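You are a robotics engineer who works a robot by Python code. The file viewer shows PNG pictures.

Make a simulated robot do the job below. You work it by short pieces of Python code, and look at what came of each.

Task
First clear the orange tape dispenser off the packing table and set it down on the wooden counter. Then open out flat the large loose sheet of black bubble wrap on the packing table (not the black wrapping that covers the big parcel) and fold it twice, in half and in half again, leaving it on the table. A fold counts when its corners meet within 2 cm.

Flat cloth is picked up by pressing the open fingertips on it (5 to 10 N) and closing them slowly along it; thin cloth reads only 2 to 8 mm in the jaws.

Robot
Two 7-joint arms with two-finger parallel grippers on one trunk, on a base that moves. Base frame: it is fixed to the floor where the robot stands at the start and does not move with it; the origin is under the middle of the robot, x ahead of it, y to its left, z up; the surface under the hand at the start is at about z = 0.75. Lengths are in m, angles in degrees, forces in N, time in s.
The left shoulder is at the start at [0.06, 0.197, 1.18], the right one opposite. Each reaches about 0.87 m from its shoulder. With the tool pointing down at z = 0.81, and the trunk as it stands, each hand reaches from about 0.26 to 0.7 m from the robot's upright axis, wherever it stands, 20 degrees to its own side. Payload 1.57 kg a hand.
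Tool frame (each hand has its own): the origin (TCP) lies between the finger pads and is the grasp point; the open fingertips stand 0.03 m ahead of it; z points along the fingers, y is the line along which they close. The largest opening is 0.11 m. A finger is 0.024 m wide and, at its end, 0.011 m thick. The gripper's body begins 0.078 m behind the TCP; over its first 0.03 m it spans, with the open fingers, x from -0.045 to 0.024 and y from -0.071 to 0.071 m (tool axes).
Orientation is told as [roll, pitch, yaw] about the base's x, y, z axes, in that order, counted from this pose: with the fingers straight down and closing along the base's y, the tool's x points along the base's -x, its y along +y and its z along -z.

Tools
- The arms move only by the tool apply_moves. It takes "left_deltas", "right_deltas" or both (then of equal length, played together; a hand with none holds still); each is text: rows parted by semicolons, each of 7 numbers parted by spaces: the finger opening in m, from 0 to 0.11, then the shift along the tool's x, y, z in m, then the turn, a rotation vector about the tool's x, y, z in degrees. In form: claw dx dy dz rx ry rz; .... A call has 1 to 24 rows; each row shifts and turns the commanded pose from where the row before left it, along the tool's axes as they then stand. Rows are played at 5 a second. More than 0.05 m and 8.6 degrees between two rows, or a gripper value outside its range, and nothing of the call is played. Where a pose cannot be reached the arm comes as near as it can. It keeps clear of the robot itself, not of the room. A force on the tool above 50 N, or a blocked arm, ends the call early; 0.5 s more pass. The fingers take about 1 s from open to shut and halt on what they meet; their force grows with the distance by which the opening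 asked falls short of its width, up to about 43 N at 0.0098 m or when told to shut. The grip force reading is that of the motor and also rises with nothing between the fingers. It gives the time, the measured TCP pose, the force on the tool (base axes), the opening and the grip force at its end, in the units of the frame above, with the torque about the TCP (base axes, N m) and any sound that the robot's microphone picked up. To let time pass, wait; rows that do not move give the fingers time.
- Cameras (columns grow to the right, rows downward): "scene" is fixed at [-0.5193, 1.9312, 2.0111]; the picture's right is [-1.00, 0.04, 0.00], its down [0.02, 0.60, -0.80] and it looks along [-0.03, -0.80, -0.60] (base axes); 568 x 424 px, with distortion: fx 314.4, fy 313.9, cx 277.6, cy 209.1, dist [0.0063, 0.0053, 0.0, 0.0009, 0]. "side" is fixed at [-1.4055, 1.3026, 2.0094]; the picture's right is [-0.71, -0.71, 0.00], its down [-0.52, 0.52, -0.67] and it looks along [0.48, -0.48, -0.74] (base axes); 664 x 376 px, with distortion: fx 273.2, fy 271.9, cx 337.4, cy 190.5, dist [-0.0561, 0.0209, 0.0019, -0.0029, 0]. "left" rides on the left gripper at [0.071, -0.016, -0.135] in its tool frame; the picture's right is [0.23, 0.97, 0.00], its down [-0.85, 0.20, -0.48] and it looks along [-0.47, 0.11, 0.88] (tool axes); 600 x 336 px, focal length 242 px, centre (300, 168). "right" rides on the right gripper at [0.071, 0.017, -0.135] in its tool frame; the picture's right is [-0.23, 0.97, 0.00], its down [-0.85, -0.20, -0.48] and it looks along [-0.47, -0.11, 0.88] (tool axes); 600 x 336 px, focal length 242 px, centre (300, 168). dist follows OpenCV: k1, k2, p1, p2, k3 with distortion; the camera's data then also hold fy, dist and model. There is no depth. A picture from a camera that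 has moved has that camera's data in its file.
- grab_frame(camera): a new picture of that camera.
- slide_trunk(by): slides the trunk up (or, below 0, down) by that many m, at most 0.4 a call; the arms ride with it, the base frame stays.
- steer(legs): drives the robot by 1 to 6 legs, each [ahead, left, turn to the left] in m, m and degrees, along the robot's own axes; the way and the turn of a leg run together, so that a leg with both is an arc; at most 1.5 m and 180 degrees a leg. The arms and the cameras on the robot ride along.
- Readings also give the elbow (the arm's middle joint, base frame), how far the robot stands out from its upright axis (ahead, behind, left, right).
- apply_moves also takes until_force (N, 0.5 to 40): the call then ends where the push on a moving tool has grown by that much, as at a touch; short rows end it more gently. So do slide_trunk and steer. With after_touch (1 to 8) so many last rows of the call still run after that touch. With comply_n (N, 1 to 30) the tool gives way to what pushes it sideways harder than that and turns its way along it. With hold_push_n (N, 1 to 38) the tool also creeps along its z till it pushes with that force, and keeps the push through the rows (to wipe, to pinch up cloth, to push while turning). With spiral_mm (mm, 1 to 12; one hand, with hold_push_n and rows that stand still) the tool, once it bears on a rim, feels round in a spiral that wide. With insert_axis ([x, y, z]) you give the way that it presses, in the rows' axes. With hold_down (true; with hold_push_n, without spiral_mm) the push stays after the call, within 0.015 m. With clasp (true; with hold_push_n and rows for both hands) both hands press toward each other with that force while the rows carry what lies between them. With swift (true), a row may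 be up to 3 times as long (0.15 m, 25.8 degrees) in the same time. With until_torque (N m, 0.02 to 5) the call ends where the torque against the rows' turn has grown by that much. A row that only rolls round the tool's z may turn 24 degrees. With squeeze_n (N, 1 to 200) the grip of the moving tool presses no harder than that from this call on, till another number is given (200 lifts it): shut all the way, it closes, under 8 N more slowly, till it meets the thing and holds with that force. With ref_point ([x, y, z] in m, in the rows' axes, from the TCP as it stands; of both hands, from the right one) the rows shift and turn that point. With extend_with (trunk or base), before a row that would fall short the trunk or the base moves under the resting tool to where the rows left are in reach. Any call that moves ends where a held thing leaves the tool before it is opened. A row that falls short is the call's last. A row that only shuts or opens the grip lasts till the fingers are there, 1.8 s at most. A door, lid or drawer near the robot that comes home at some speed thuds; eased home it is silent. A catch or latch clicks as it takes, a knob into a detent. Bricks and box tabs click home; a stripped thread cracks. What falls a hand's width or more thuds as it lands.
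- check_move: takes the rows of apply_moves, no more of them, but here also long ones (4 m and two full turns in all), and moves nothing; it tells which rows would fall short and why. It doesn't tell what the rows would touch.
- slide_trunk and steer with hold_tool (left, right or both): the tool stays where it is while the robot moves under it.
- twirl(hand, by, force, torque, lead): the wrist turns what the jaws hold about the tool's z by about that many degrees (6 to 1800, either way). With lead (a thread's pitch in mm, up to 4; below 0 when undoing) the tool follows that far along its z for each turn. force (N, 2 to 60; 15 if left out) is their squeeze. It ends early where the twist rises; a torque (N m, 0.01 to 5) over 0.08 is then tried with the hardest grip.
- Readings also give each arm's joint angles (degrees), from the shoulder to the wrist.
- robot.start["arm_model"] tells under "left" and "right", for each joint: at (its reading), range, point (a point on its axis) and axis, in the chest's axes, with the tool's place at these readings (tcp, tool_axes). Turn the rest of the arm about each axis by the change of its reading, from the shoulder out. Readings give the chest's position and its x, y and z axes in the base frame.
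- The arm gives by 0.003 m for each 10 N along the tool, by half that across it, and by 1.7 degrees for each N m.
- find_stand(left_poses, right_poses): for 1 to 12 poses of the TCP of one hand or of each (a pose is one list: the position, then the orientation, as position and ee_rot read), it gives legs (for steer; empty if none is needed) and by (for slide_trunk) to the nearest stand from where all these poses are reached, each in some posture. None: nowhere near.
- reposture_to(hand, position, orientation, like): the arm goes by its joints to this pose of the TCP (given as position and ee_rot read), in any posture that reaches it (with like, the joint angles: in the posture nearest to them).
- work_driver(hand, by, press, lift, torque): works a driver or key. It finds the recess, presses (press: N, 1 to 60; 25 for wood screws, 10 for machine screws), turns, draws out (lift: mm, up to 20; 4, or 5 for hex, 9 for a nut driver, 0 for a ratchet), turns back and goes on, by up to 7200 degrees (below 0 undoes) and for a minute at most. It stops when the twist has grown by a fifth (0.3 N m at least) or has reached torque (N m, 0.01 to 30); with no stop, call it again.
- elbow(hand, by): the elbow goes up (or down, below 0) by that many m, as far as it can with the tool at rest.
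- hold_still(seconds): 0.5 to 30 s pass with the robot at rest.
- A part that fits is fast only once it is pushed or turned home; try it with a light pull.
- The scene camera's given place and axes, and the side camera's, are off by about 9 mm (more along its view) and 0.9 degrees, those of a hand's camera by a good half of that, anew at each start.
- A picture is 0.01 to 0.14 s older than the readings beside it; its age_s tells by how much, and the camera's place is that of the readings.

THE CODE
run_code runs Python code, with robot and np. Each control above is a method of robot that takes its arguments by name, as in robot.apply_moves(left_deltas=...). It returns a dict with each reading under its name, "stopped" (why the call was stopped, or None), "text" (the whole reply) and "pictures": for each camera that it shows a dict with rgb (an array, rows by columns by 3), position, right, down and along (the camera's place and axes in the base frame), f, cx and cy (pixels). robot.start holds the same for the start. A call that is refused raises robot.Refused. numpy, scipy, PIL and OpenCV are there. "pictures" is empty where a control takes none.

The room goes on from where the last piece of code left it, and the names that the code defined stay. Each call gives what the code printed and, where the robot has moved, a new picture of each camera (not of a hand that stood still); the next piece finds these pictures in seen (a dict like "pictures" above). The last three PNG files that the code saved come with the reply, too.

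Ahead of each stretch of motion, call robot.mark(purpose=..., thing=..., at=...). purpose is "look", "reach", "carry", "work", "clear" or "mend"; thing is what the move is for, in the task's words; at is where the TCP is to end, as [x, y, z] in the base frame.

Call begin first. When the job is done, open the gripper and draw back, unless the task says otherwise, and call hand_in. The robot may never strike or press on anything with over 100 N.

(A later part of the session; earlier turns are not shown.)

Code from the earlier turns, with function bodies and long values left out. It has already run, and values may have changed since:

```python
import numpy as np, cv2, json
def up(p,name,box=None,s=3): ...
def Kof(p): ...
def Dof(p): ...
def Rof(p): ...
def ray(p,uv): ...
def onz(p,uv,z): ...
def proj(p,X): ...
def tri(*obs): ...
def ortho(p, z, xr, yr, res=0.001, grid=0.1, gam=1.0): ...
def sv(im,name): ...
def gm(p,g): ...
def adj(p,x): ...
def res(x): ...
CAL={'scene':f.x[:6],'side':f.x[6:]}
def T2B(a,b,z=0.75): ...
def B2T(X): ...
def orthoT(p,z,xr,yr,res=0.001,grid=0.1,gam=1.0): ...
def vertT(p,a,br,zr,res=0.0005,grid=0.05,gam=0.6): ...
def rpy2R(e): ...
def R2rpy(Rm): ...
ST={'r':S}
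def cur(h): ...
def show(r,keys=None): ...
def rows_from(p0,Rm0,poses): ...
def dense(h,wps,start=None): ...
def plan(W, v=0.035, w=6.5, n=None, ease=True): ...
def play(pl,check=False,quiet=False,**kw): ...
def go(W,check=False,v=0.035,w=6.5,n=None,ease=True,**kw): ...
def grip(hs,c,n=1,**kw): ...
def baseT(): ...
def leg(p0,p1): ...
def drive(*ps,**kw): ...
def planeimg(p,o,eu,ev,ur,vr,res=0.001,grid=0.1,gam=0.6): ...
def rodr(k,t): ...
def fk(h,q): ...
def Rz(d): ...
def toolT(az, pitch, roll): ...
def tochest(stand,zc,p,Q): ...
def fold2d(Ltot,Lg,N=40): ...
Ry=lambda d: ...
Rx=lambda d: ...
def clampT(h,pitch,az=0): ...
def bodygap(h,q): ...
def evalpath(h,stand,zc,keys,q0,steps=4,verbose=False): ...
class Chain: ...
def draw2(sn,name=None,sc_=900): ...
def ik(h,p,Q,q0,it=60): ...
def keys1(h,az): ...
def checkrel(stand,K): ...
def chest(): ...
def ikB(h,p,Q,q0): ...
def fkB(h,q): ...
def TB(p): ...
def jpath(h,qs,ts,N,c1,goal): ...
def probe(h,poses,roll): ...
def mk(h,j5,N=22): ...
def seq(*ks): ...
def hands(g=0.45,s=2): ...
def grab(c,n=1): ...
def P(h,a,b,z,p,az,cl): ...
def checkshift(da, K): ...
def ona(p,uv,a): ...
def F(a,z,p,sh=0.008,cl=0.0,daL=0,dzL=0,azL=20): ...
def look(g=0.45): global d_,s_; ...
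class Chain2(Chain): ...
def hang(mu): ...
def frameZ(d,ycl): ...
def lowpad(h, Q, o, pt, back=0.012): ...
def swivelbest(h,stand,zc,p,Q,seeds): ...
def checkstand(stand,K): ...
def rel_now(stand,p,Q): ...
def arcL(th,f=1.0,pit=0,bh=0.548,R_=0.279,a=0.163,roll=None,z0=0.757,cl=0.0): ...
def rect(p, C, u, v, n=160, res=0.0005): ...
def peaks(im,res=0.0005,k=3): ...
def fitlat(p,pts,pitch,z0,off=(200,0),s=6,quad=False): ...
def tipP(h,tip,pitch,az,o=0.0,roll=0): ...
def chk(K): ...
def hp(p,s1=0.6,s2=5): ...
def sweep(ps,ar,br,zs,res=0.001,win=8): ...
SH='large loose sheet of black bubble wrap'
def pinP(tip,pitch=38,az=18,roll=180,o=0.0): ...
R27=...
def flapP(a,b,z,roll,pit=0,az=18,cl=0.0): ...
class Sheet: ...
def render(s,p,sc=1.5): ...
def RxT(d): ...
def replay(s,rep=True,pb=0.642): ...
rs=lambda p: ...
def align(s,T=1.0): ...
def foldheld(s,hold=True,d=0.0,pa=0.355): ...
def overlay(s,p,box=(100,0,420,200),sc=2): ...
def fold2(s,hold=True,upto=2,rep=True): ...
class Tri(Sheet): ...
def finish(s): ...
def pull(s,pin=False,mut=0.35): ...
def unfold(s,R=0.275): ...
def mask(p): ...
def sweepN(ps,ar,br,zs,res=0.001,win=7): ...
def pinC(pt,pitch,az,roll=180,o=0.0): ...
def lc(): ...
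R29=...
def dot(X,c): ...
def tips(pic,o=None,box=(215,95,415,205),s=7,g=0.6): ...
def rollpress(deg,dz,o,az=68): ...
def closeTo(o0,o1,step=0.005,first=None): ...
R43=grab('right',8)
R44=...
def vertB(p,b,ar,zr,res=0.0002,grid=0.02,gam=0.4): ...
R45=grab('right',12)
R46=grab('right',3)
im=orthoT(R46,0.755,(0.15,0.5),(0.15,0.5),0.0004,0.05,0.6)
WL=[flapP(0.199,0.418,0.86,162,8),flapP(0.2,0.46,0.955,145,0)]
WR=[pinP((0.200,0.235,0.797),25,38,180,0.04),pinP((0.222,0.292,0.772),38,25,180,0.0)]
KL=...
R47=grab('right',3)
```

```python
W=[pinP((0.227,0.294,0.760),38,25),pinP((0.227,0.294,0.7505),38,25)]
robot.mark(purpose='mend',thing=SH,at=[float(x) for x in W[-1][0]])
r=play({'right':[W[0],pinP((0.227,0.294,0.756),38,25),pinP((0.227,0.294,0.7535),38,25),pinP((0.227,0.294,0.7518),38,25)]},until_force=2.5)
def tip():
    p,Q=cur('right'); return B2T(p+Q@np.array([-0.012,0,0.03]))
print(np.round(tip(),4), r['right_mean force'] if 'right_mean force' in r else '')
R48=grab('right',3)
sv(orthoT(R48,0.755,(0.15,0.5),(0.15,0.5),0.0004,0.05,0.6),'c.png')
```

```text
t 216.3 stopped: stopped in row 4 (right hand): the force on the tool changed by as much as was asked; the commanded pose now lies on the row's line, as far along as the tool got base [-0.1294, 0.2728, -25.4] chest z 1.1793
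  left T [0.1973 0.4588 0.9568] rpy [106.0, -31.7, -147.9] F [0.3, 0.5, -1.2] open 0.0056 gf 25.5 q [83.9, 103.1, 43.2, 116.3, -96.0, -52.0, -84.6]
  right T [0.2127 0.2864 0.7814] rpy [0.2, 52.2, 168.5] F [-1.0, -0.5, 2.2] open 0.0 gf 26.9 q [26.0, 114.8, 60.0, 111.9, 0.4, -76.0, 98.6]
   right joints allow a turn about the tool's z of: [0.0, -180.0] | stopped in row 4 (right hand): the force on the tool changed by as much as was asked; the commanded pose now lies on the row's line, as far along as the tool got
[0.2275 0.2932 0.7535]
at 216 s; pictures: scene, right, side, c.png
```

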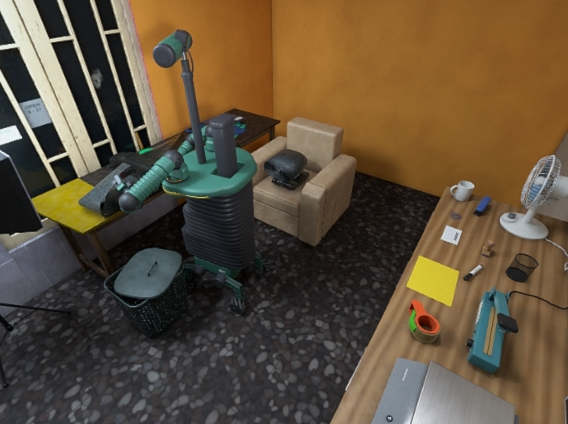

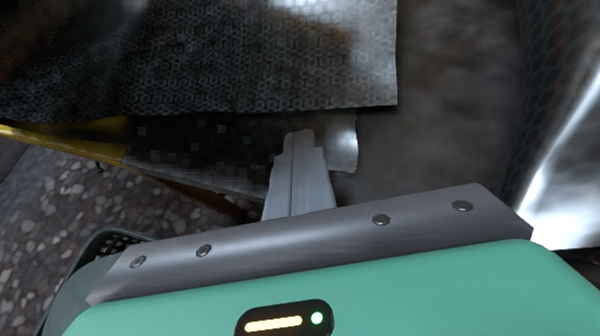

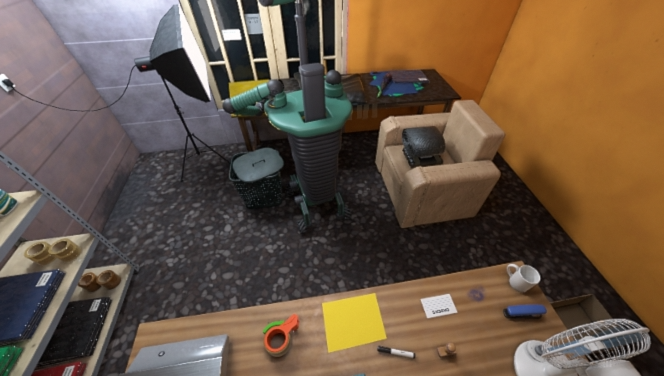

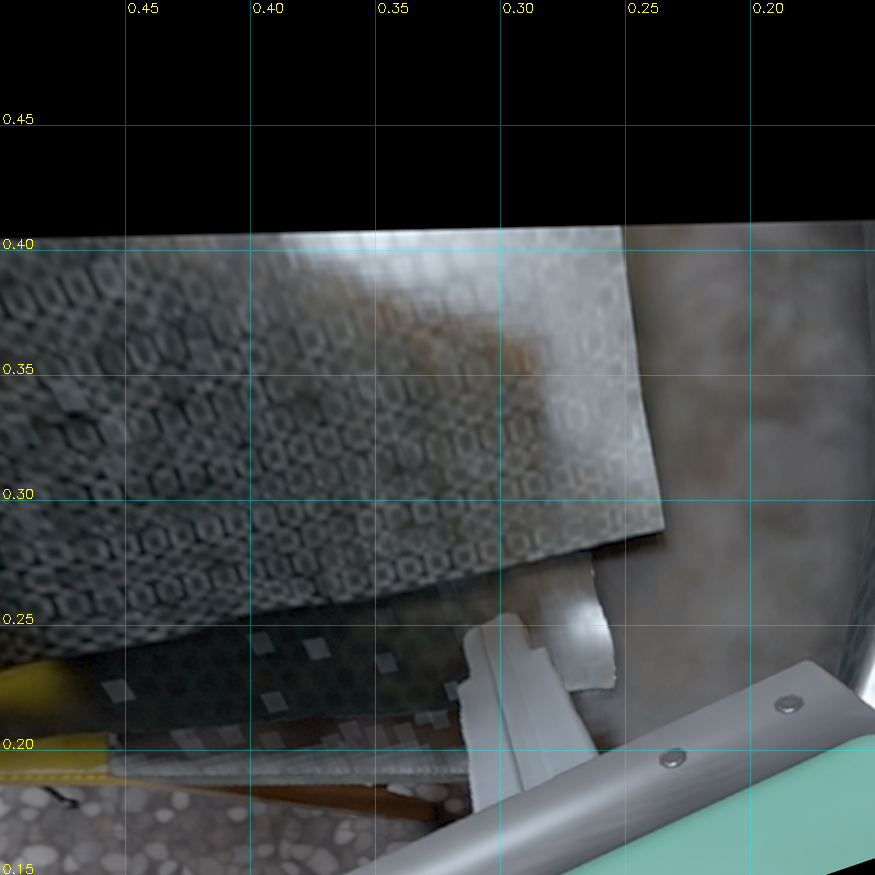

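```python
WR=[pinP((0.219,0.258,0.7531),38,25),pinP((0.208,0.212,0.7531),38,25)]
WL=[flapP(0.2,0.535,1.027,114,0),flapP(0.2,0.631,1.021,78,0)]
r=go({'left':WL,'right':WR},check=True,v=0.022,w=6)
if 'every' in r['text']:
    robot.mark(purpose='mend',thing=SH,at=[float(x) for x in WL[-1][0]])
    r=go({'left':WL,'right':WR},v=0.022,w=6)
    print(np.round(tip(),4))
    R49=grab('right',3)
    sv(orthoT(R49,0.755,(0.15,0.5),(0.1,0.5),0.0004,0.05,0.6),'c.png')
    def look2(g=0.5):
        s_=grab('scene',2); d_=grab('side',2)
        a=cv2.resize(gm(s_,g)[120:260,10:190],None,fx=5,fy=5,interpolation=cv2.INTER_CUBIC)
        b=cv2.resize(gm(d_,g)[35:135,190:290],None,fx=7,fy=7,interpolation=cv2.INTER_CUBIC)
        sv(np.hstack([a,b]),'a.png'); return s_,d_
    s1,d1=look2()
```

```text
14 every row is in reach
t 219.6 stopped: None base [-0.1294, 0.2728, -25.4] chest z 1.1787
  left T [0.2006 0.6316 1.0202] rpy [-144.8, -69.1, 114.2] F [0.4, 0.6, -0.5] open 0.0056 gf 25.8 q [93.0, 98.3, 53.8, 112.7, -83.1, -52.0, -15.9]
  right T [0.1939 0.2065 0.7807] rpy [0.0, 52.0, 169.1] F [0.6, 0.4, 2.0] open 0.0 gf 26.7 q [40.4, 110.0, 48.9, 124.6, -6.4, -74.6, 101.5]
   left joints allow a turn about the tool's z of: [160.0, -180.0] | right joints allow a turn about the tool's z of: [60.0, -190.0]
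[0.2086 0.2135 0.7528]
at 220 s; pictures: scene, right, left, side, c.png, a.png
```

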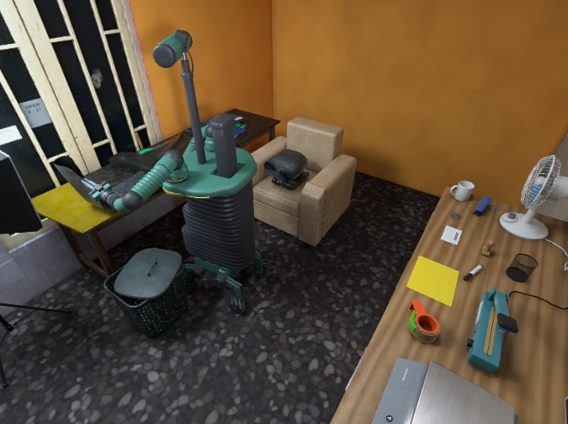

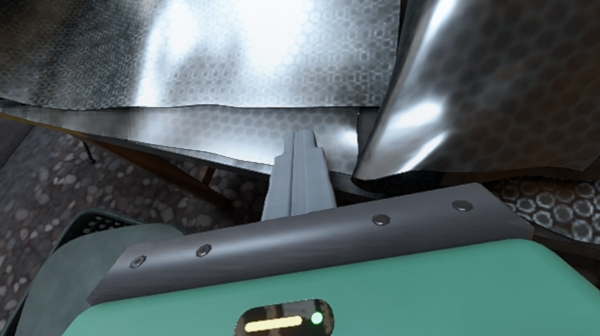

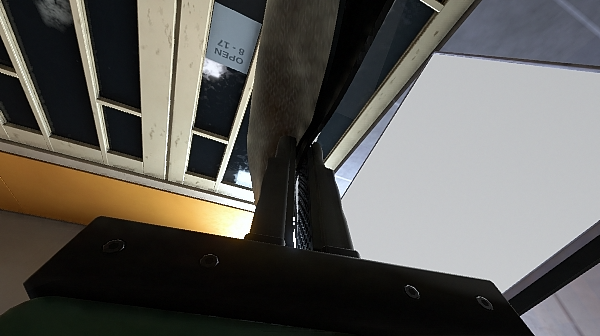

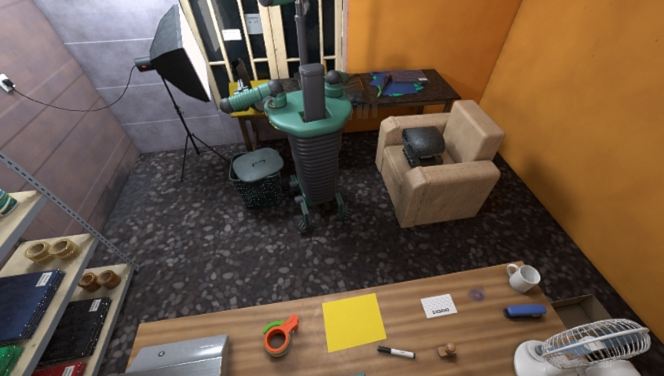

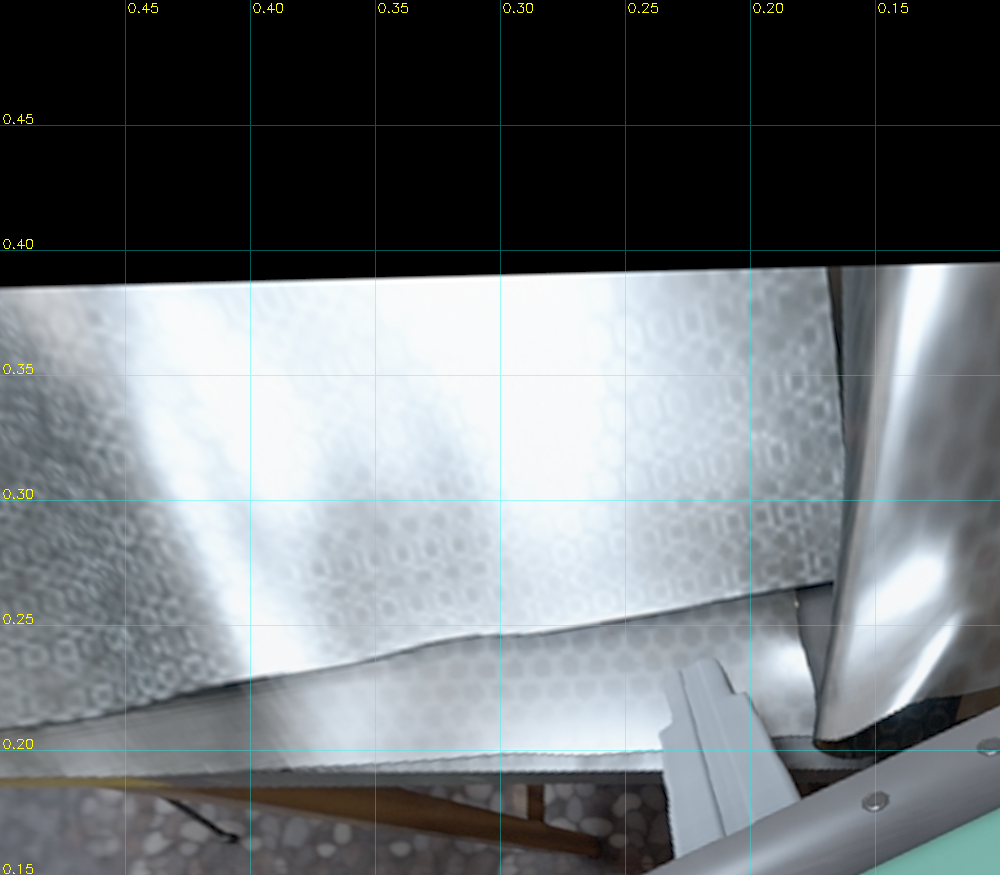

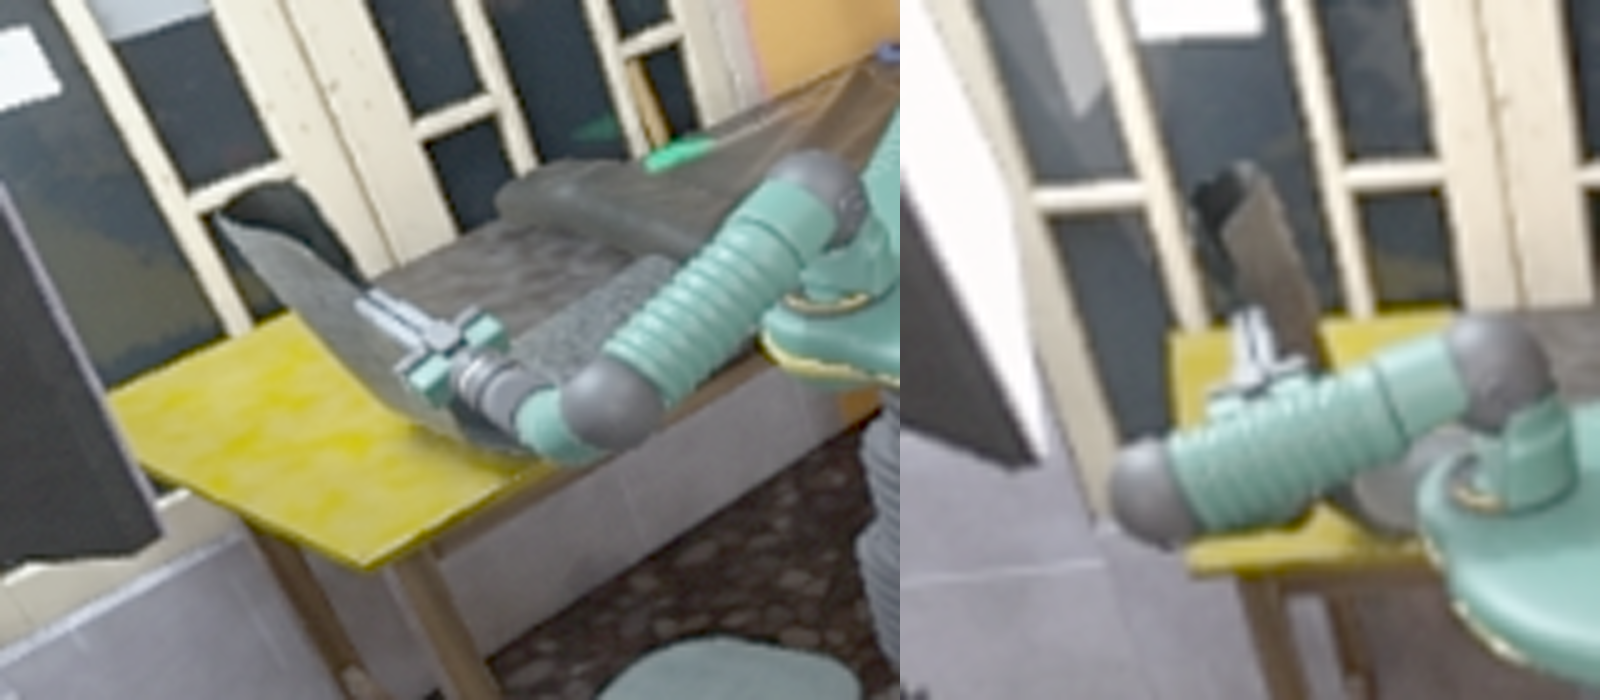

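```python
up(gm(s1,0.5),'a.png',(40,140,110,210),14)
up(gm(d1,0.5),'b.png',(215,45,275,105),14)
L49=grab('left',3); up(gm(L49,0.45),'c.png',None,2)
X,e=tri((s1,(53.5,163.2)),(d1,(235,67))); print(np.round(B2T(X),3),np.round(e,3))
for uv in ((239,58.6),(232,61),(235,59)):
    X,e=tri((s1,(67,156.2)),(d1,uv)); print(np.round(B2T(X),3),np.round(e,3))
```

```text
[0.419 0.677 1.083] [0.02 0.02]
[0.348 0.62  1.15 ] [0.003 0.003]
[0.244 0.654 1.186] [0.007 0.007]
[0.29  0.639 1.173] [0.001 0.001]
at 220 s; pictures: a.png, b.png, c.png
```

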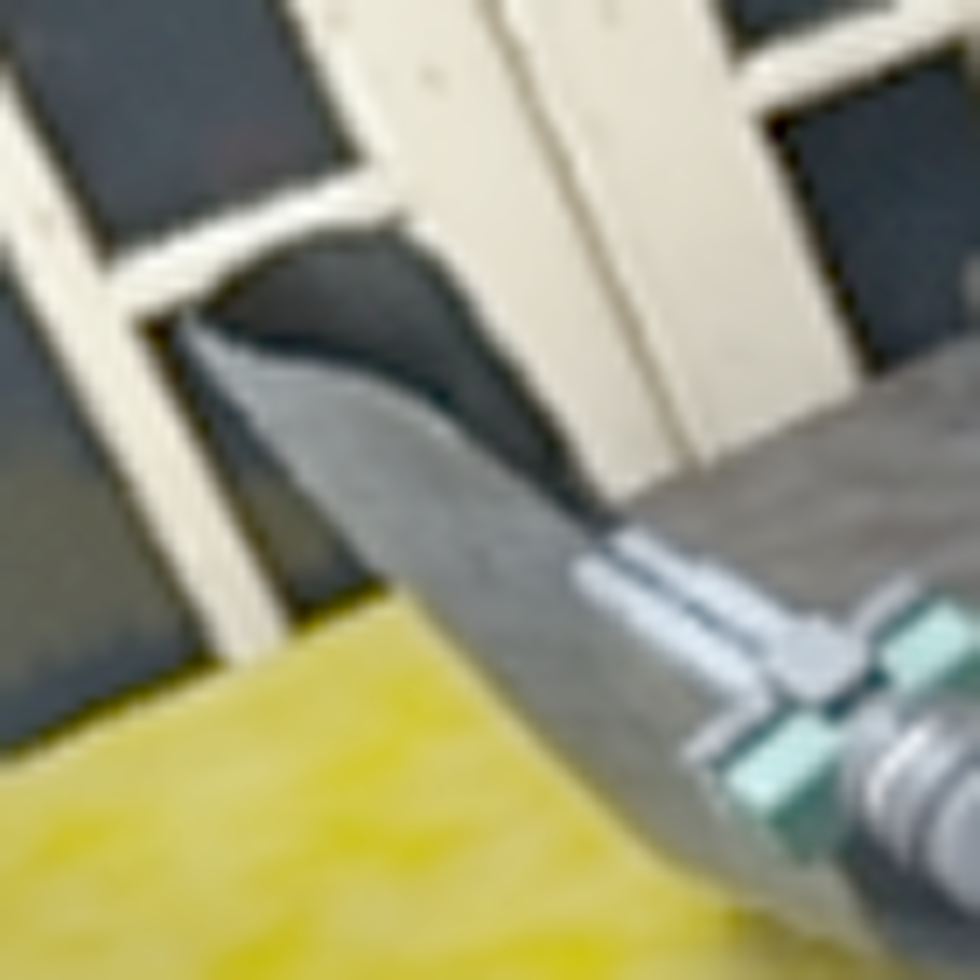

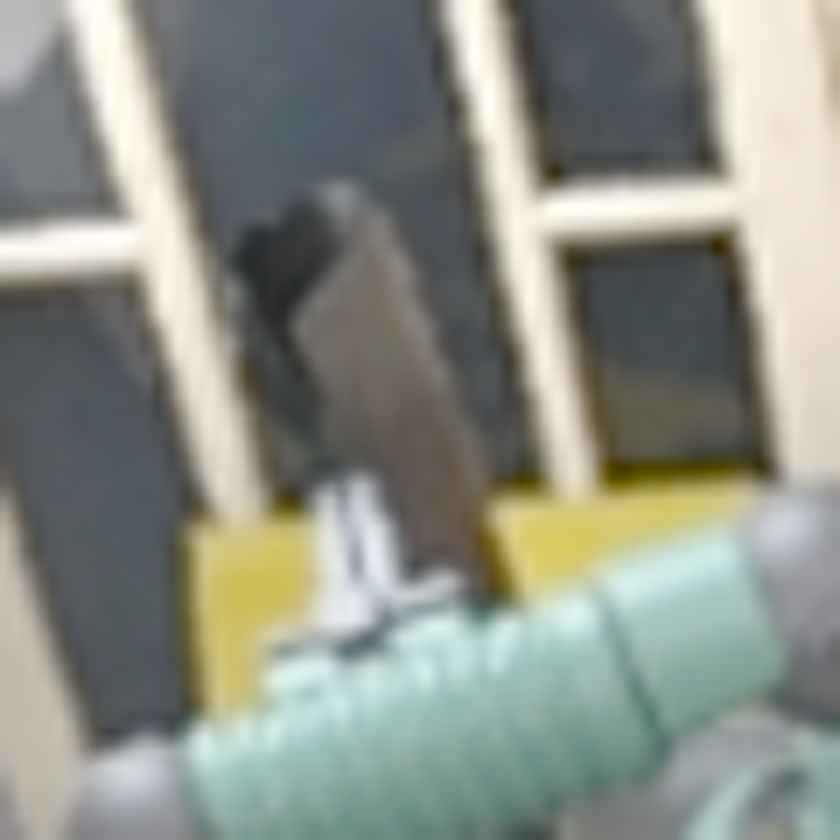

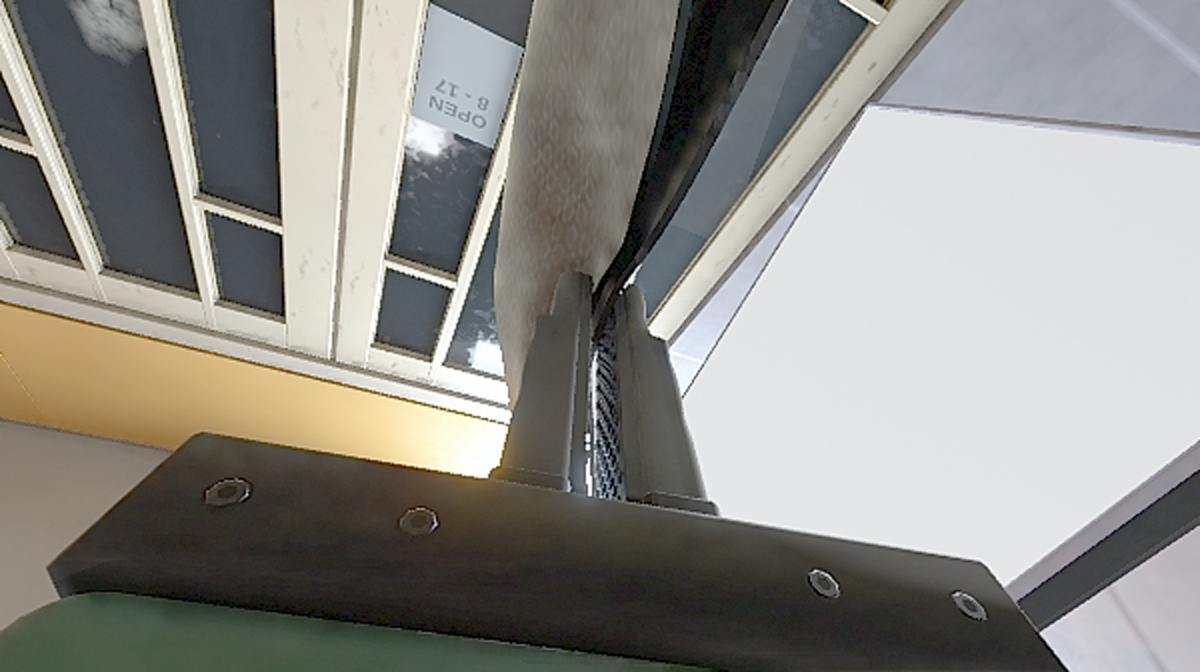

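```python
WL=[flapP(0.198,0.712,0.962,51),flapP(0.196,0.762,0.875,24),flapP(0.195,0.779,0.808,5),flapP(0.194,0.803,0.778,0),flapP(0.194,0.829,0.760,0)]
r=go({'left':WL},check=True,v=0.03,w=6.5)
if 'every' in r['text']:
    robot.mark(purpose='mend',thing=SH,at=[float(x) for x in WL[-1][0]])
    r=go({'left':WL},v=0.03,w=6.5)
    print(np.round(tip(),4))
    R50=grab('right',3)
    sv(orthoT(R50,0.755,(0.15,0.45),(0.1,0.6),0.0004,0.05,0.6),'c.png')
    s1,d1=look2()
```

```text
16 every row is in reach
t 223.7 stopped: None base [-0.1294, 0.2728, -25.4] chest z 1.1814
  left T [0.1935 0.8297 0.7597] rpy [-86.1, -1.0, 71.8] F [0.2, 0.1, -0.2] open 0.0056 gf 25.8 q [69.4, 117.8, 41.8, 39.6, -96.0, -50.2, 104.7]
  right T [0.194  0.2045 0.782 ] rpy [-0.6, 52.1, 168.5] F [-0.3, -0.3, 1.9] open 0.0 gf 26.9 q [40.8, 110.0, 48.8, 124.6, -6.5, -74.0, 101.8]
   left joints allow a turn about the tool's z of: [280.0, -60.0]
[0.2086 0.2117 0.7541]
at 224 s; pictures: scene, left, side, c.png, a.png
```

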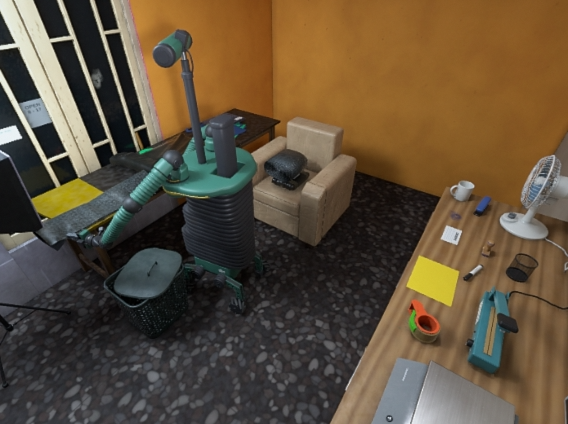

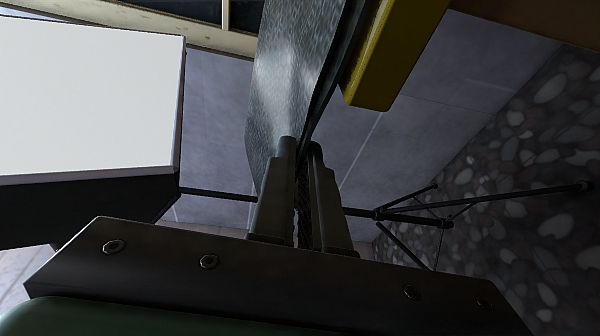

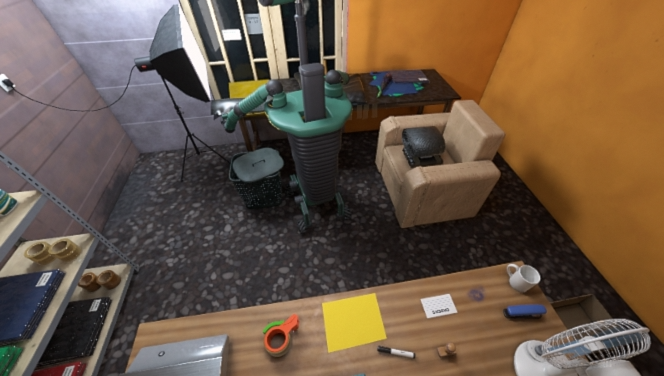

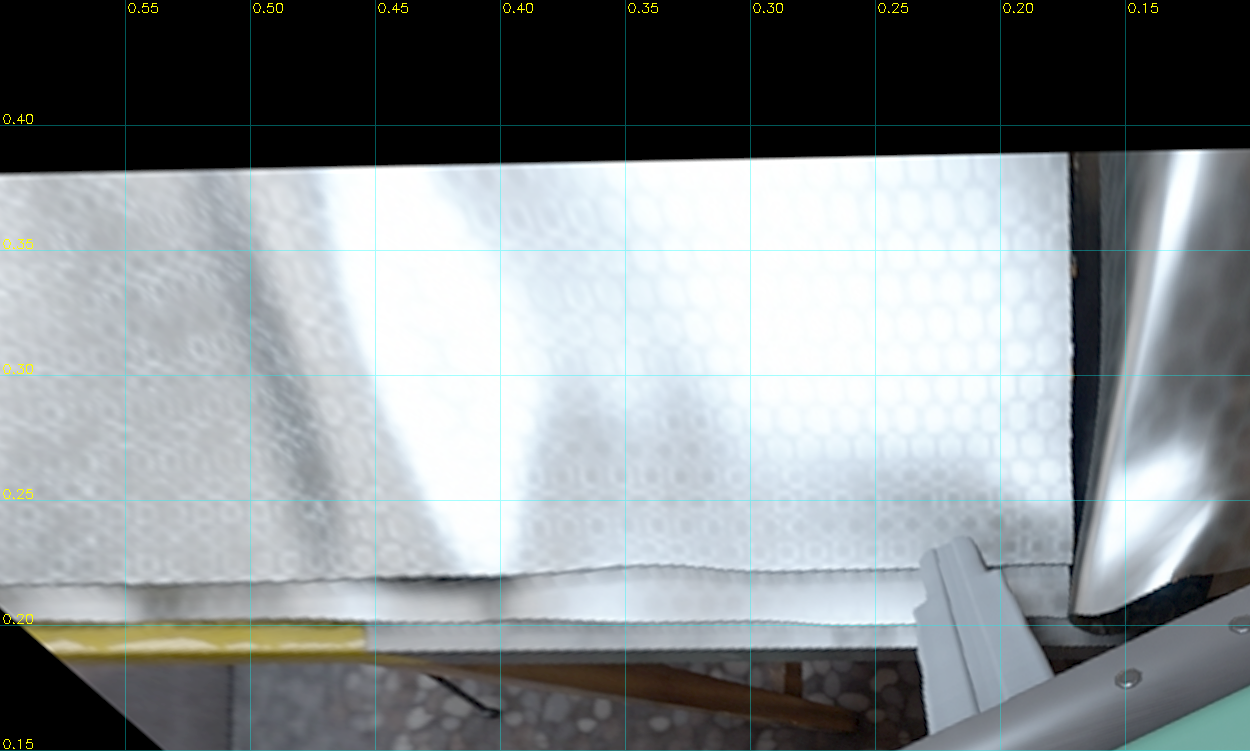

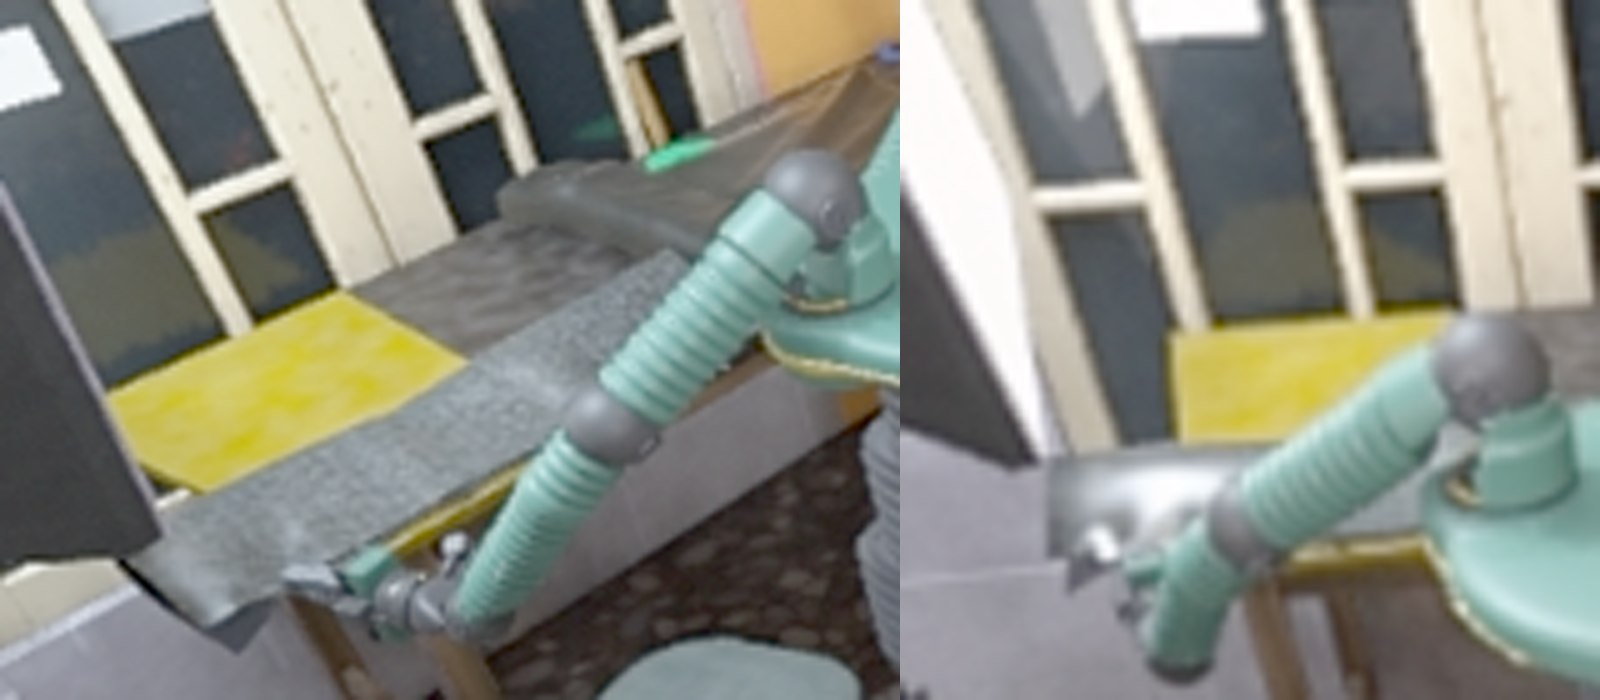

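```python
s1=grab('scene',8); L50=grab('left',4)
up(gm(s1,0.5),'a.png',(25,185,125,260),14)
up(gm(L50,0.4),'b.png',(220,0,420,240),5)
sv(orthoT(s1,0.757,(0.1,0.55),(0.1,1.0),0.0006,0.05,0.5),'c.png')
```

```text
at 224 s; pictures: a.png, b.png, c.png
```

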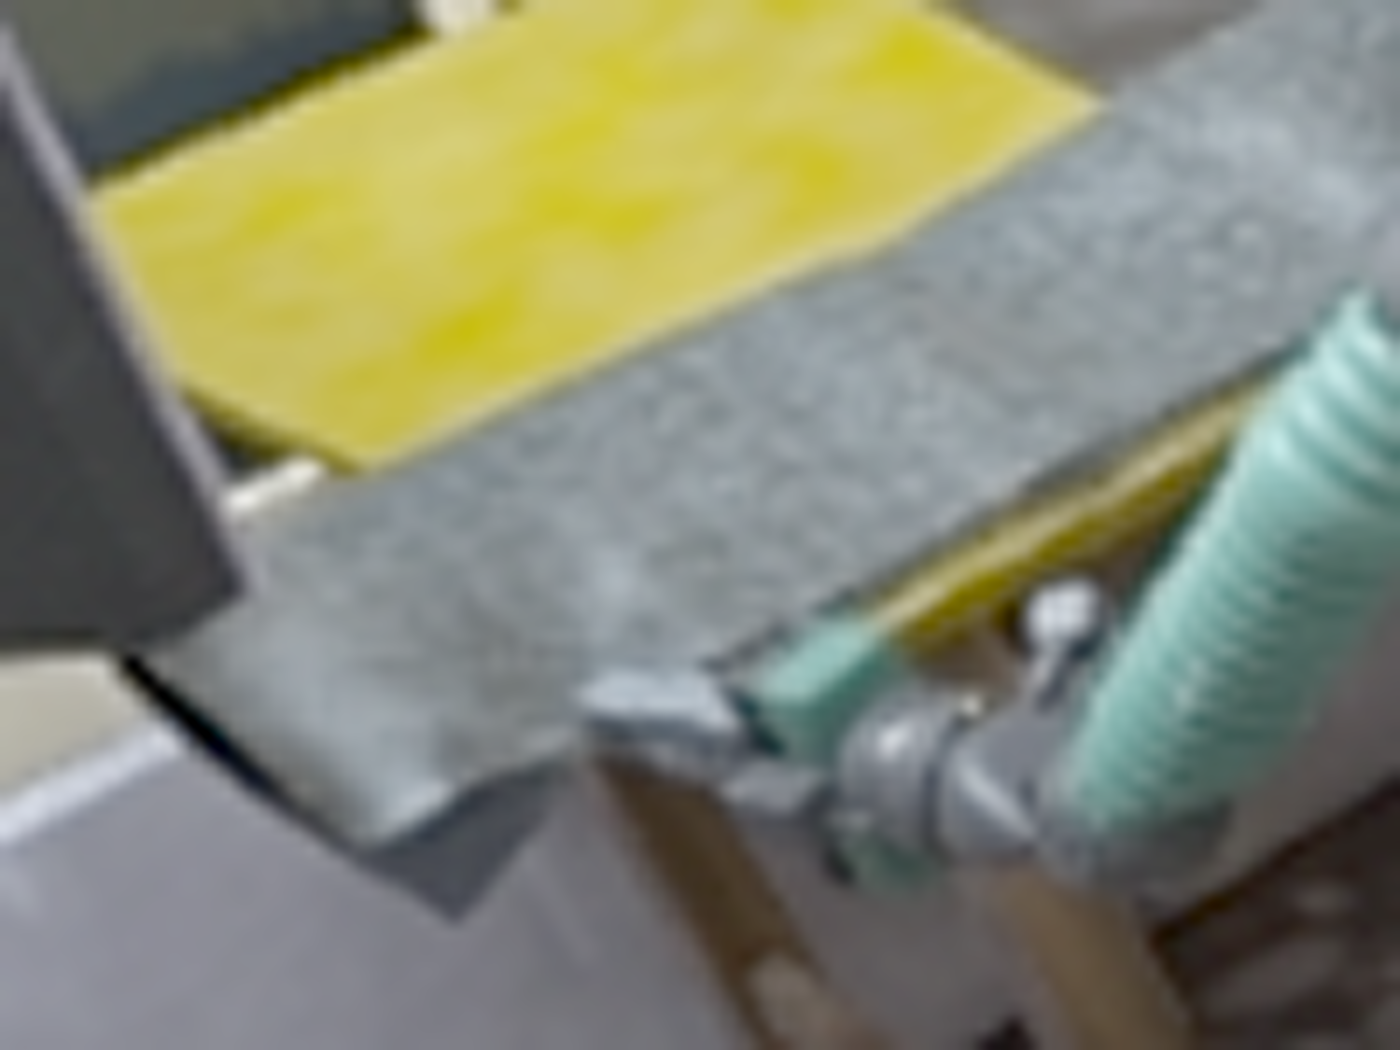

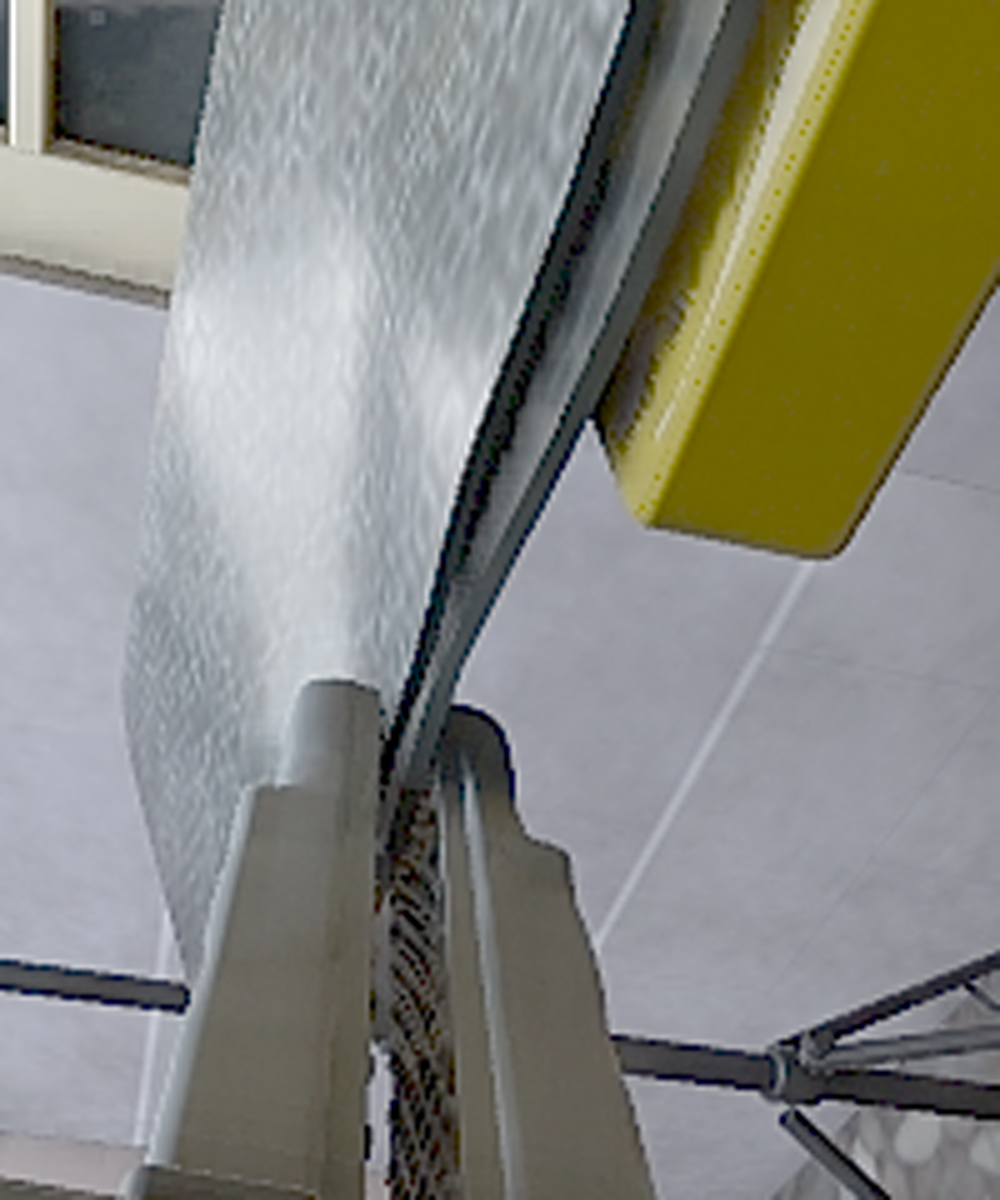

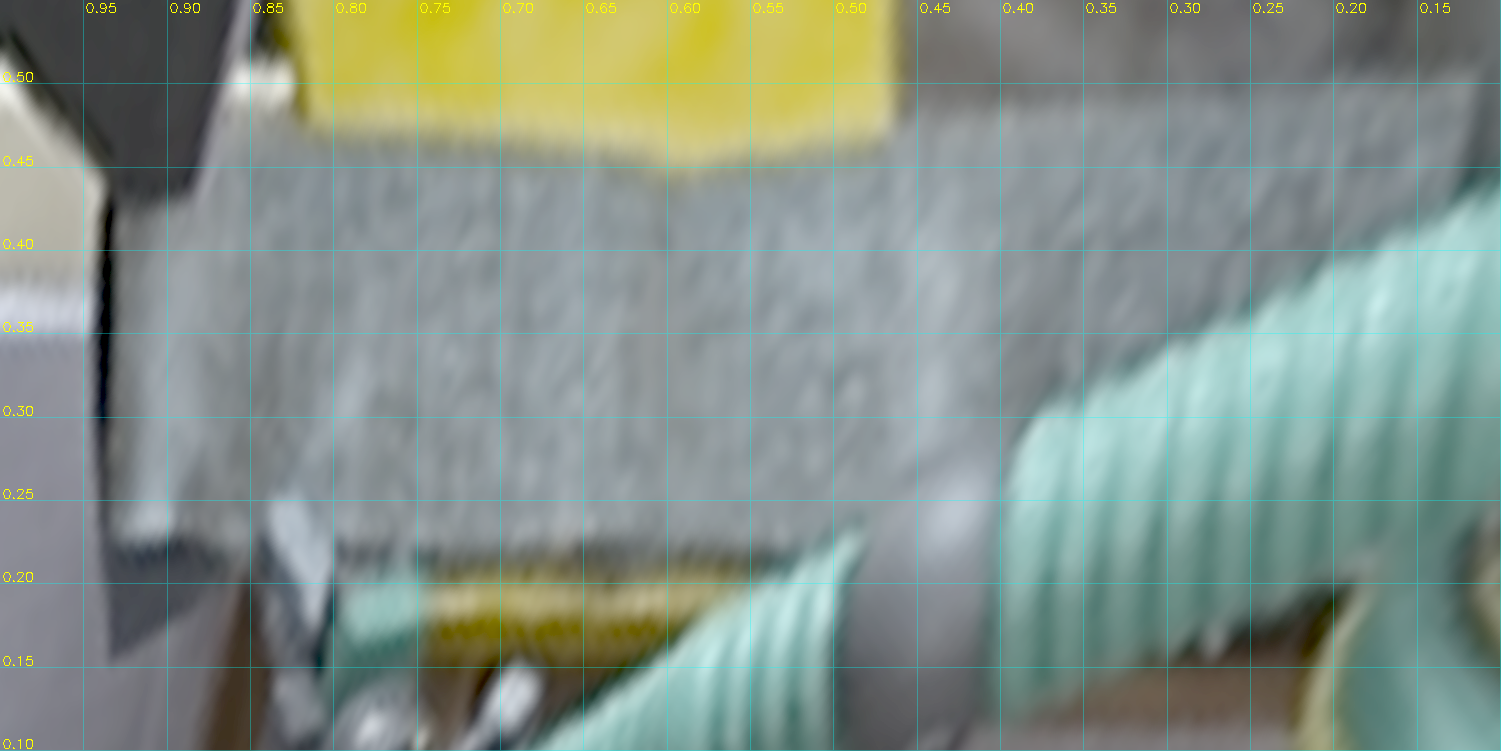

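```python
names=[k for k in globals() if k[0] in 'RL' and k[1:].isdigit() and isinstance(globals()[k],dict) and 'rgb' in globals()[k]]
print(names)
ims=[]
for k in names:
    if k[0]=='R' and int(k[1:])>=26:
        im=gm(globals()[k],0.6).copy(); cv2.putText(im,k,(5,20),0,0.7,(255,0,0),2); ims.append(cv2.resize(im,(400,224)))
while len(ims)%4: ims.append(np.zeros_like(ims[0]))
sv(np.vstack([np.hstack(ims[i:i+4]) for i in range(0,len(ims),4)]),'a.png')
up(gm(R50,0.8),'b.png',(0,70,400,200),4)
```

```text
['R1', 'R2', 'R3', 'L3', 'R4', 'L4', 'R5', 'L5', 'R6', 'L6', 'R7', 'L7', 'R8', 'L8', 'R9', 'L9', 'R10', 'L10', 'L11', 'R11', 'L13', 'R13', 'L14', 'R14', 'R15', 'R16', 'L17', 'R17', 'L18', 'R18', 'L19', 'R19', 'R20', 'R21', 'R22', 'R23', 'R24', 'R25', 'R26', 'R27', 'R28', 'L28', 'R29', 'R30', 'L30', 'R31', 'L31', 'R32', 'L32', 'R33', 'L33', 'R34', 'L34', 'L35', 'R36', 'L36', 'R37', 'L37', 'R38', 'R39', 'L39', 'R40', 'R41', 'R42', 'R43', 'L43', 'R44', 'R45', 'R46', 'L46', 'R47', 'R48', 'R49', 'L49', 'R50', 'L50']
at 224 s; pictures: a.png, b.png
```

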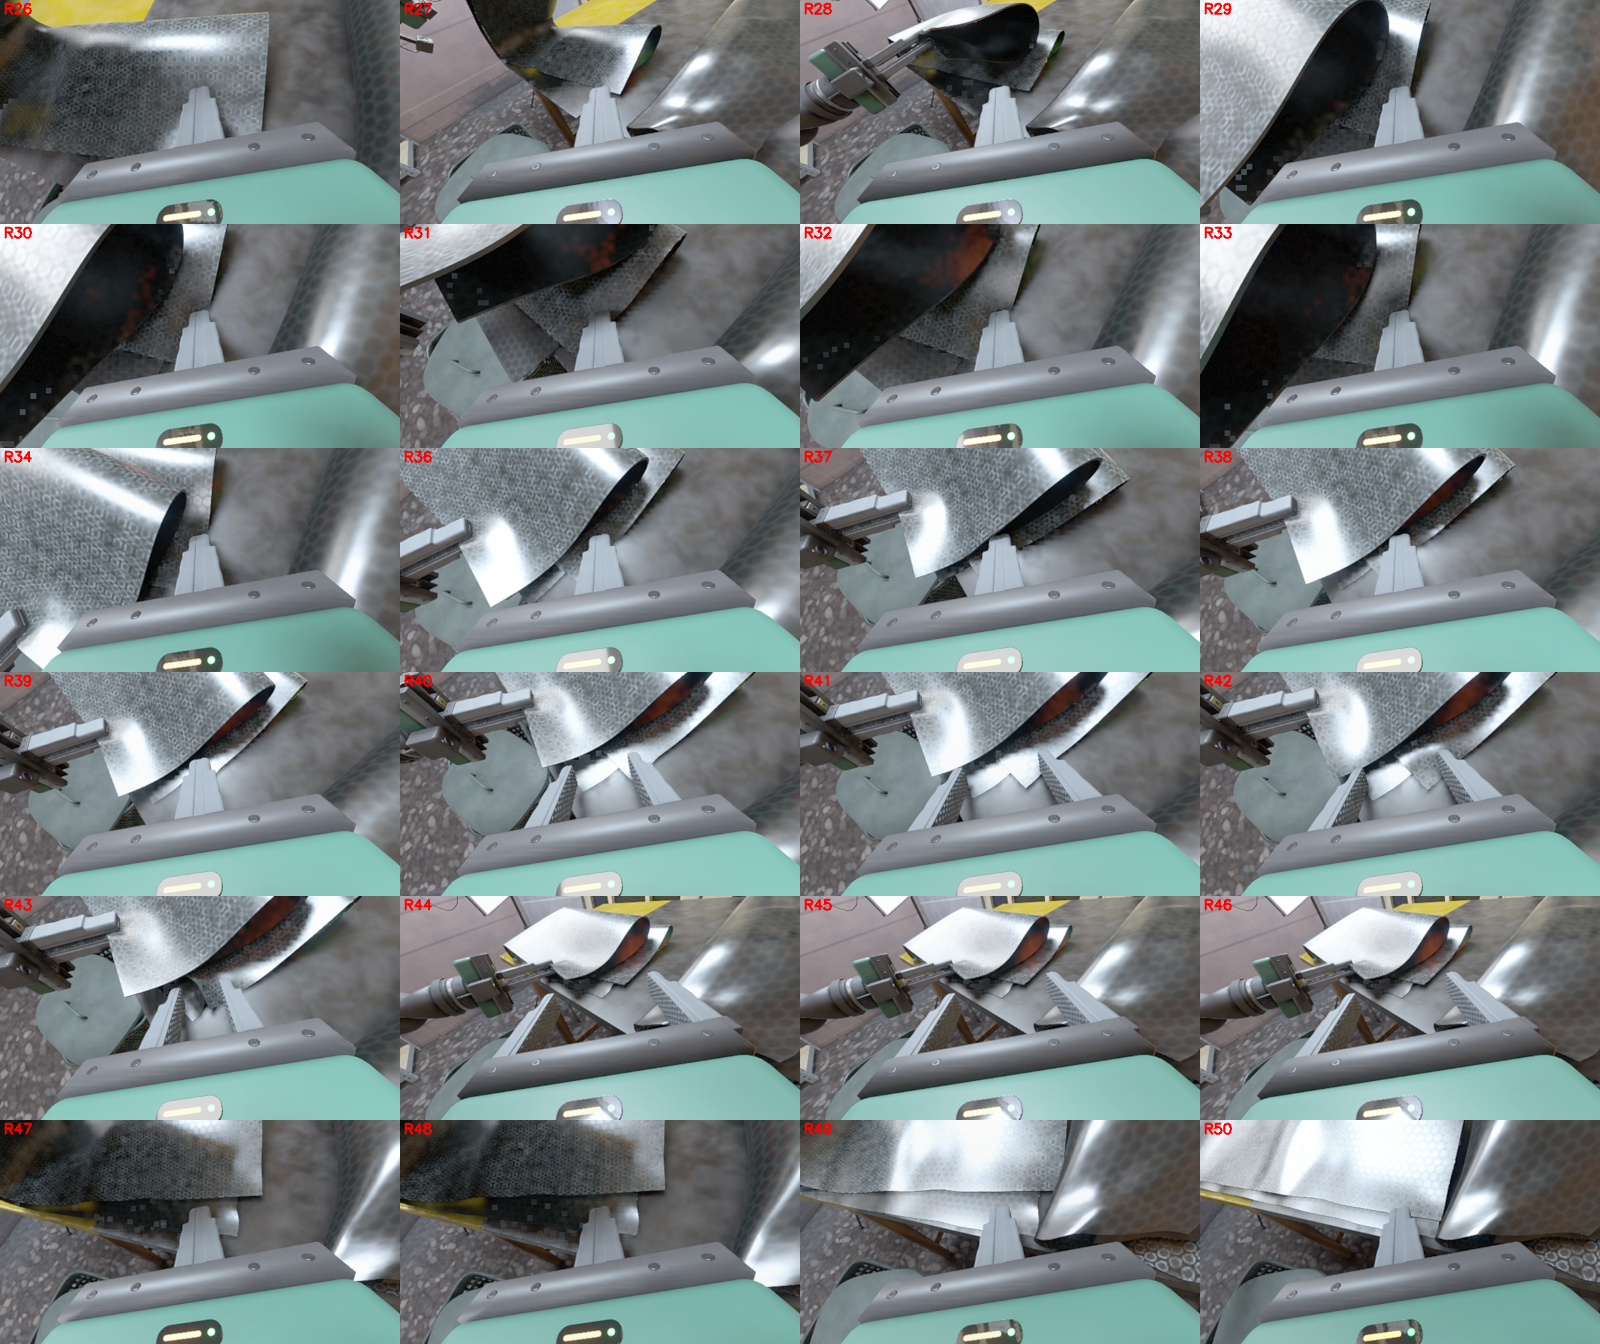

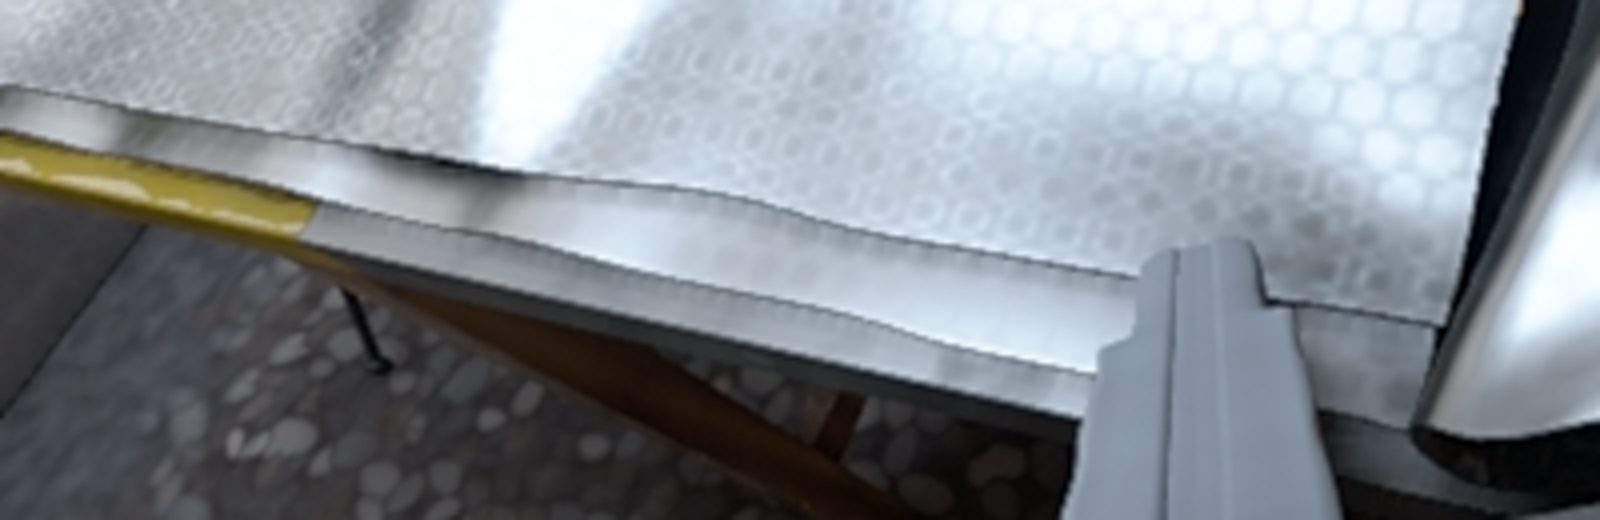

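```python
up(gm(R43,0.6),'a.png',(210,90,400,210),8)
up(gm(R29,0.5),'b.png',(130,0,360,170),7)
up(gm(R27,0.6),'c.png',(100,0,420,160),5)
```

```text
at 224 s; pictures: a.png, b.png, c.png
```

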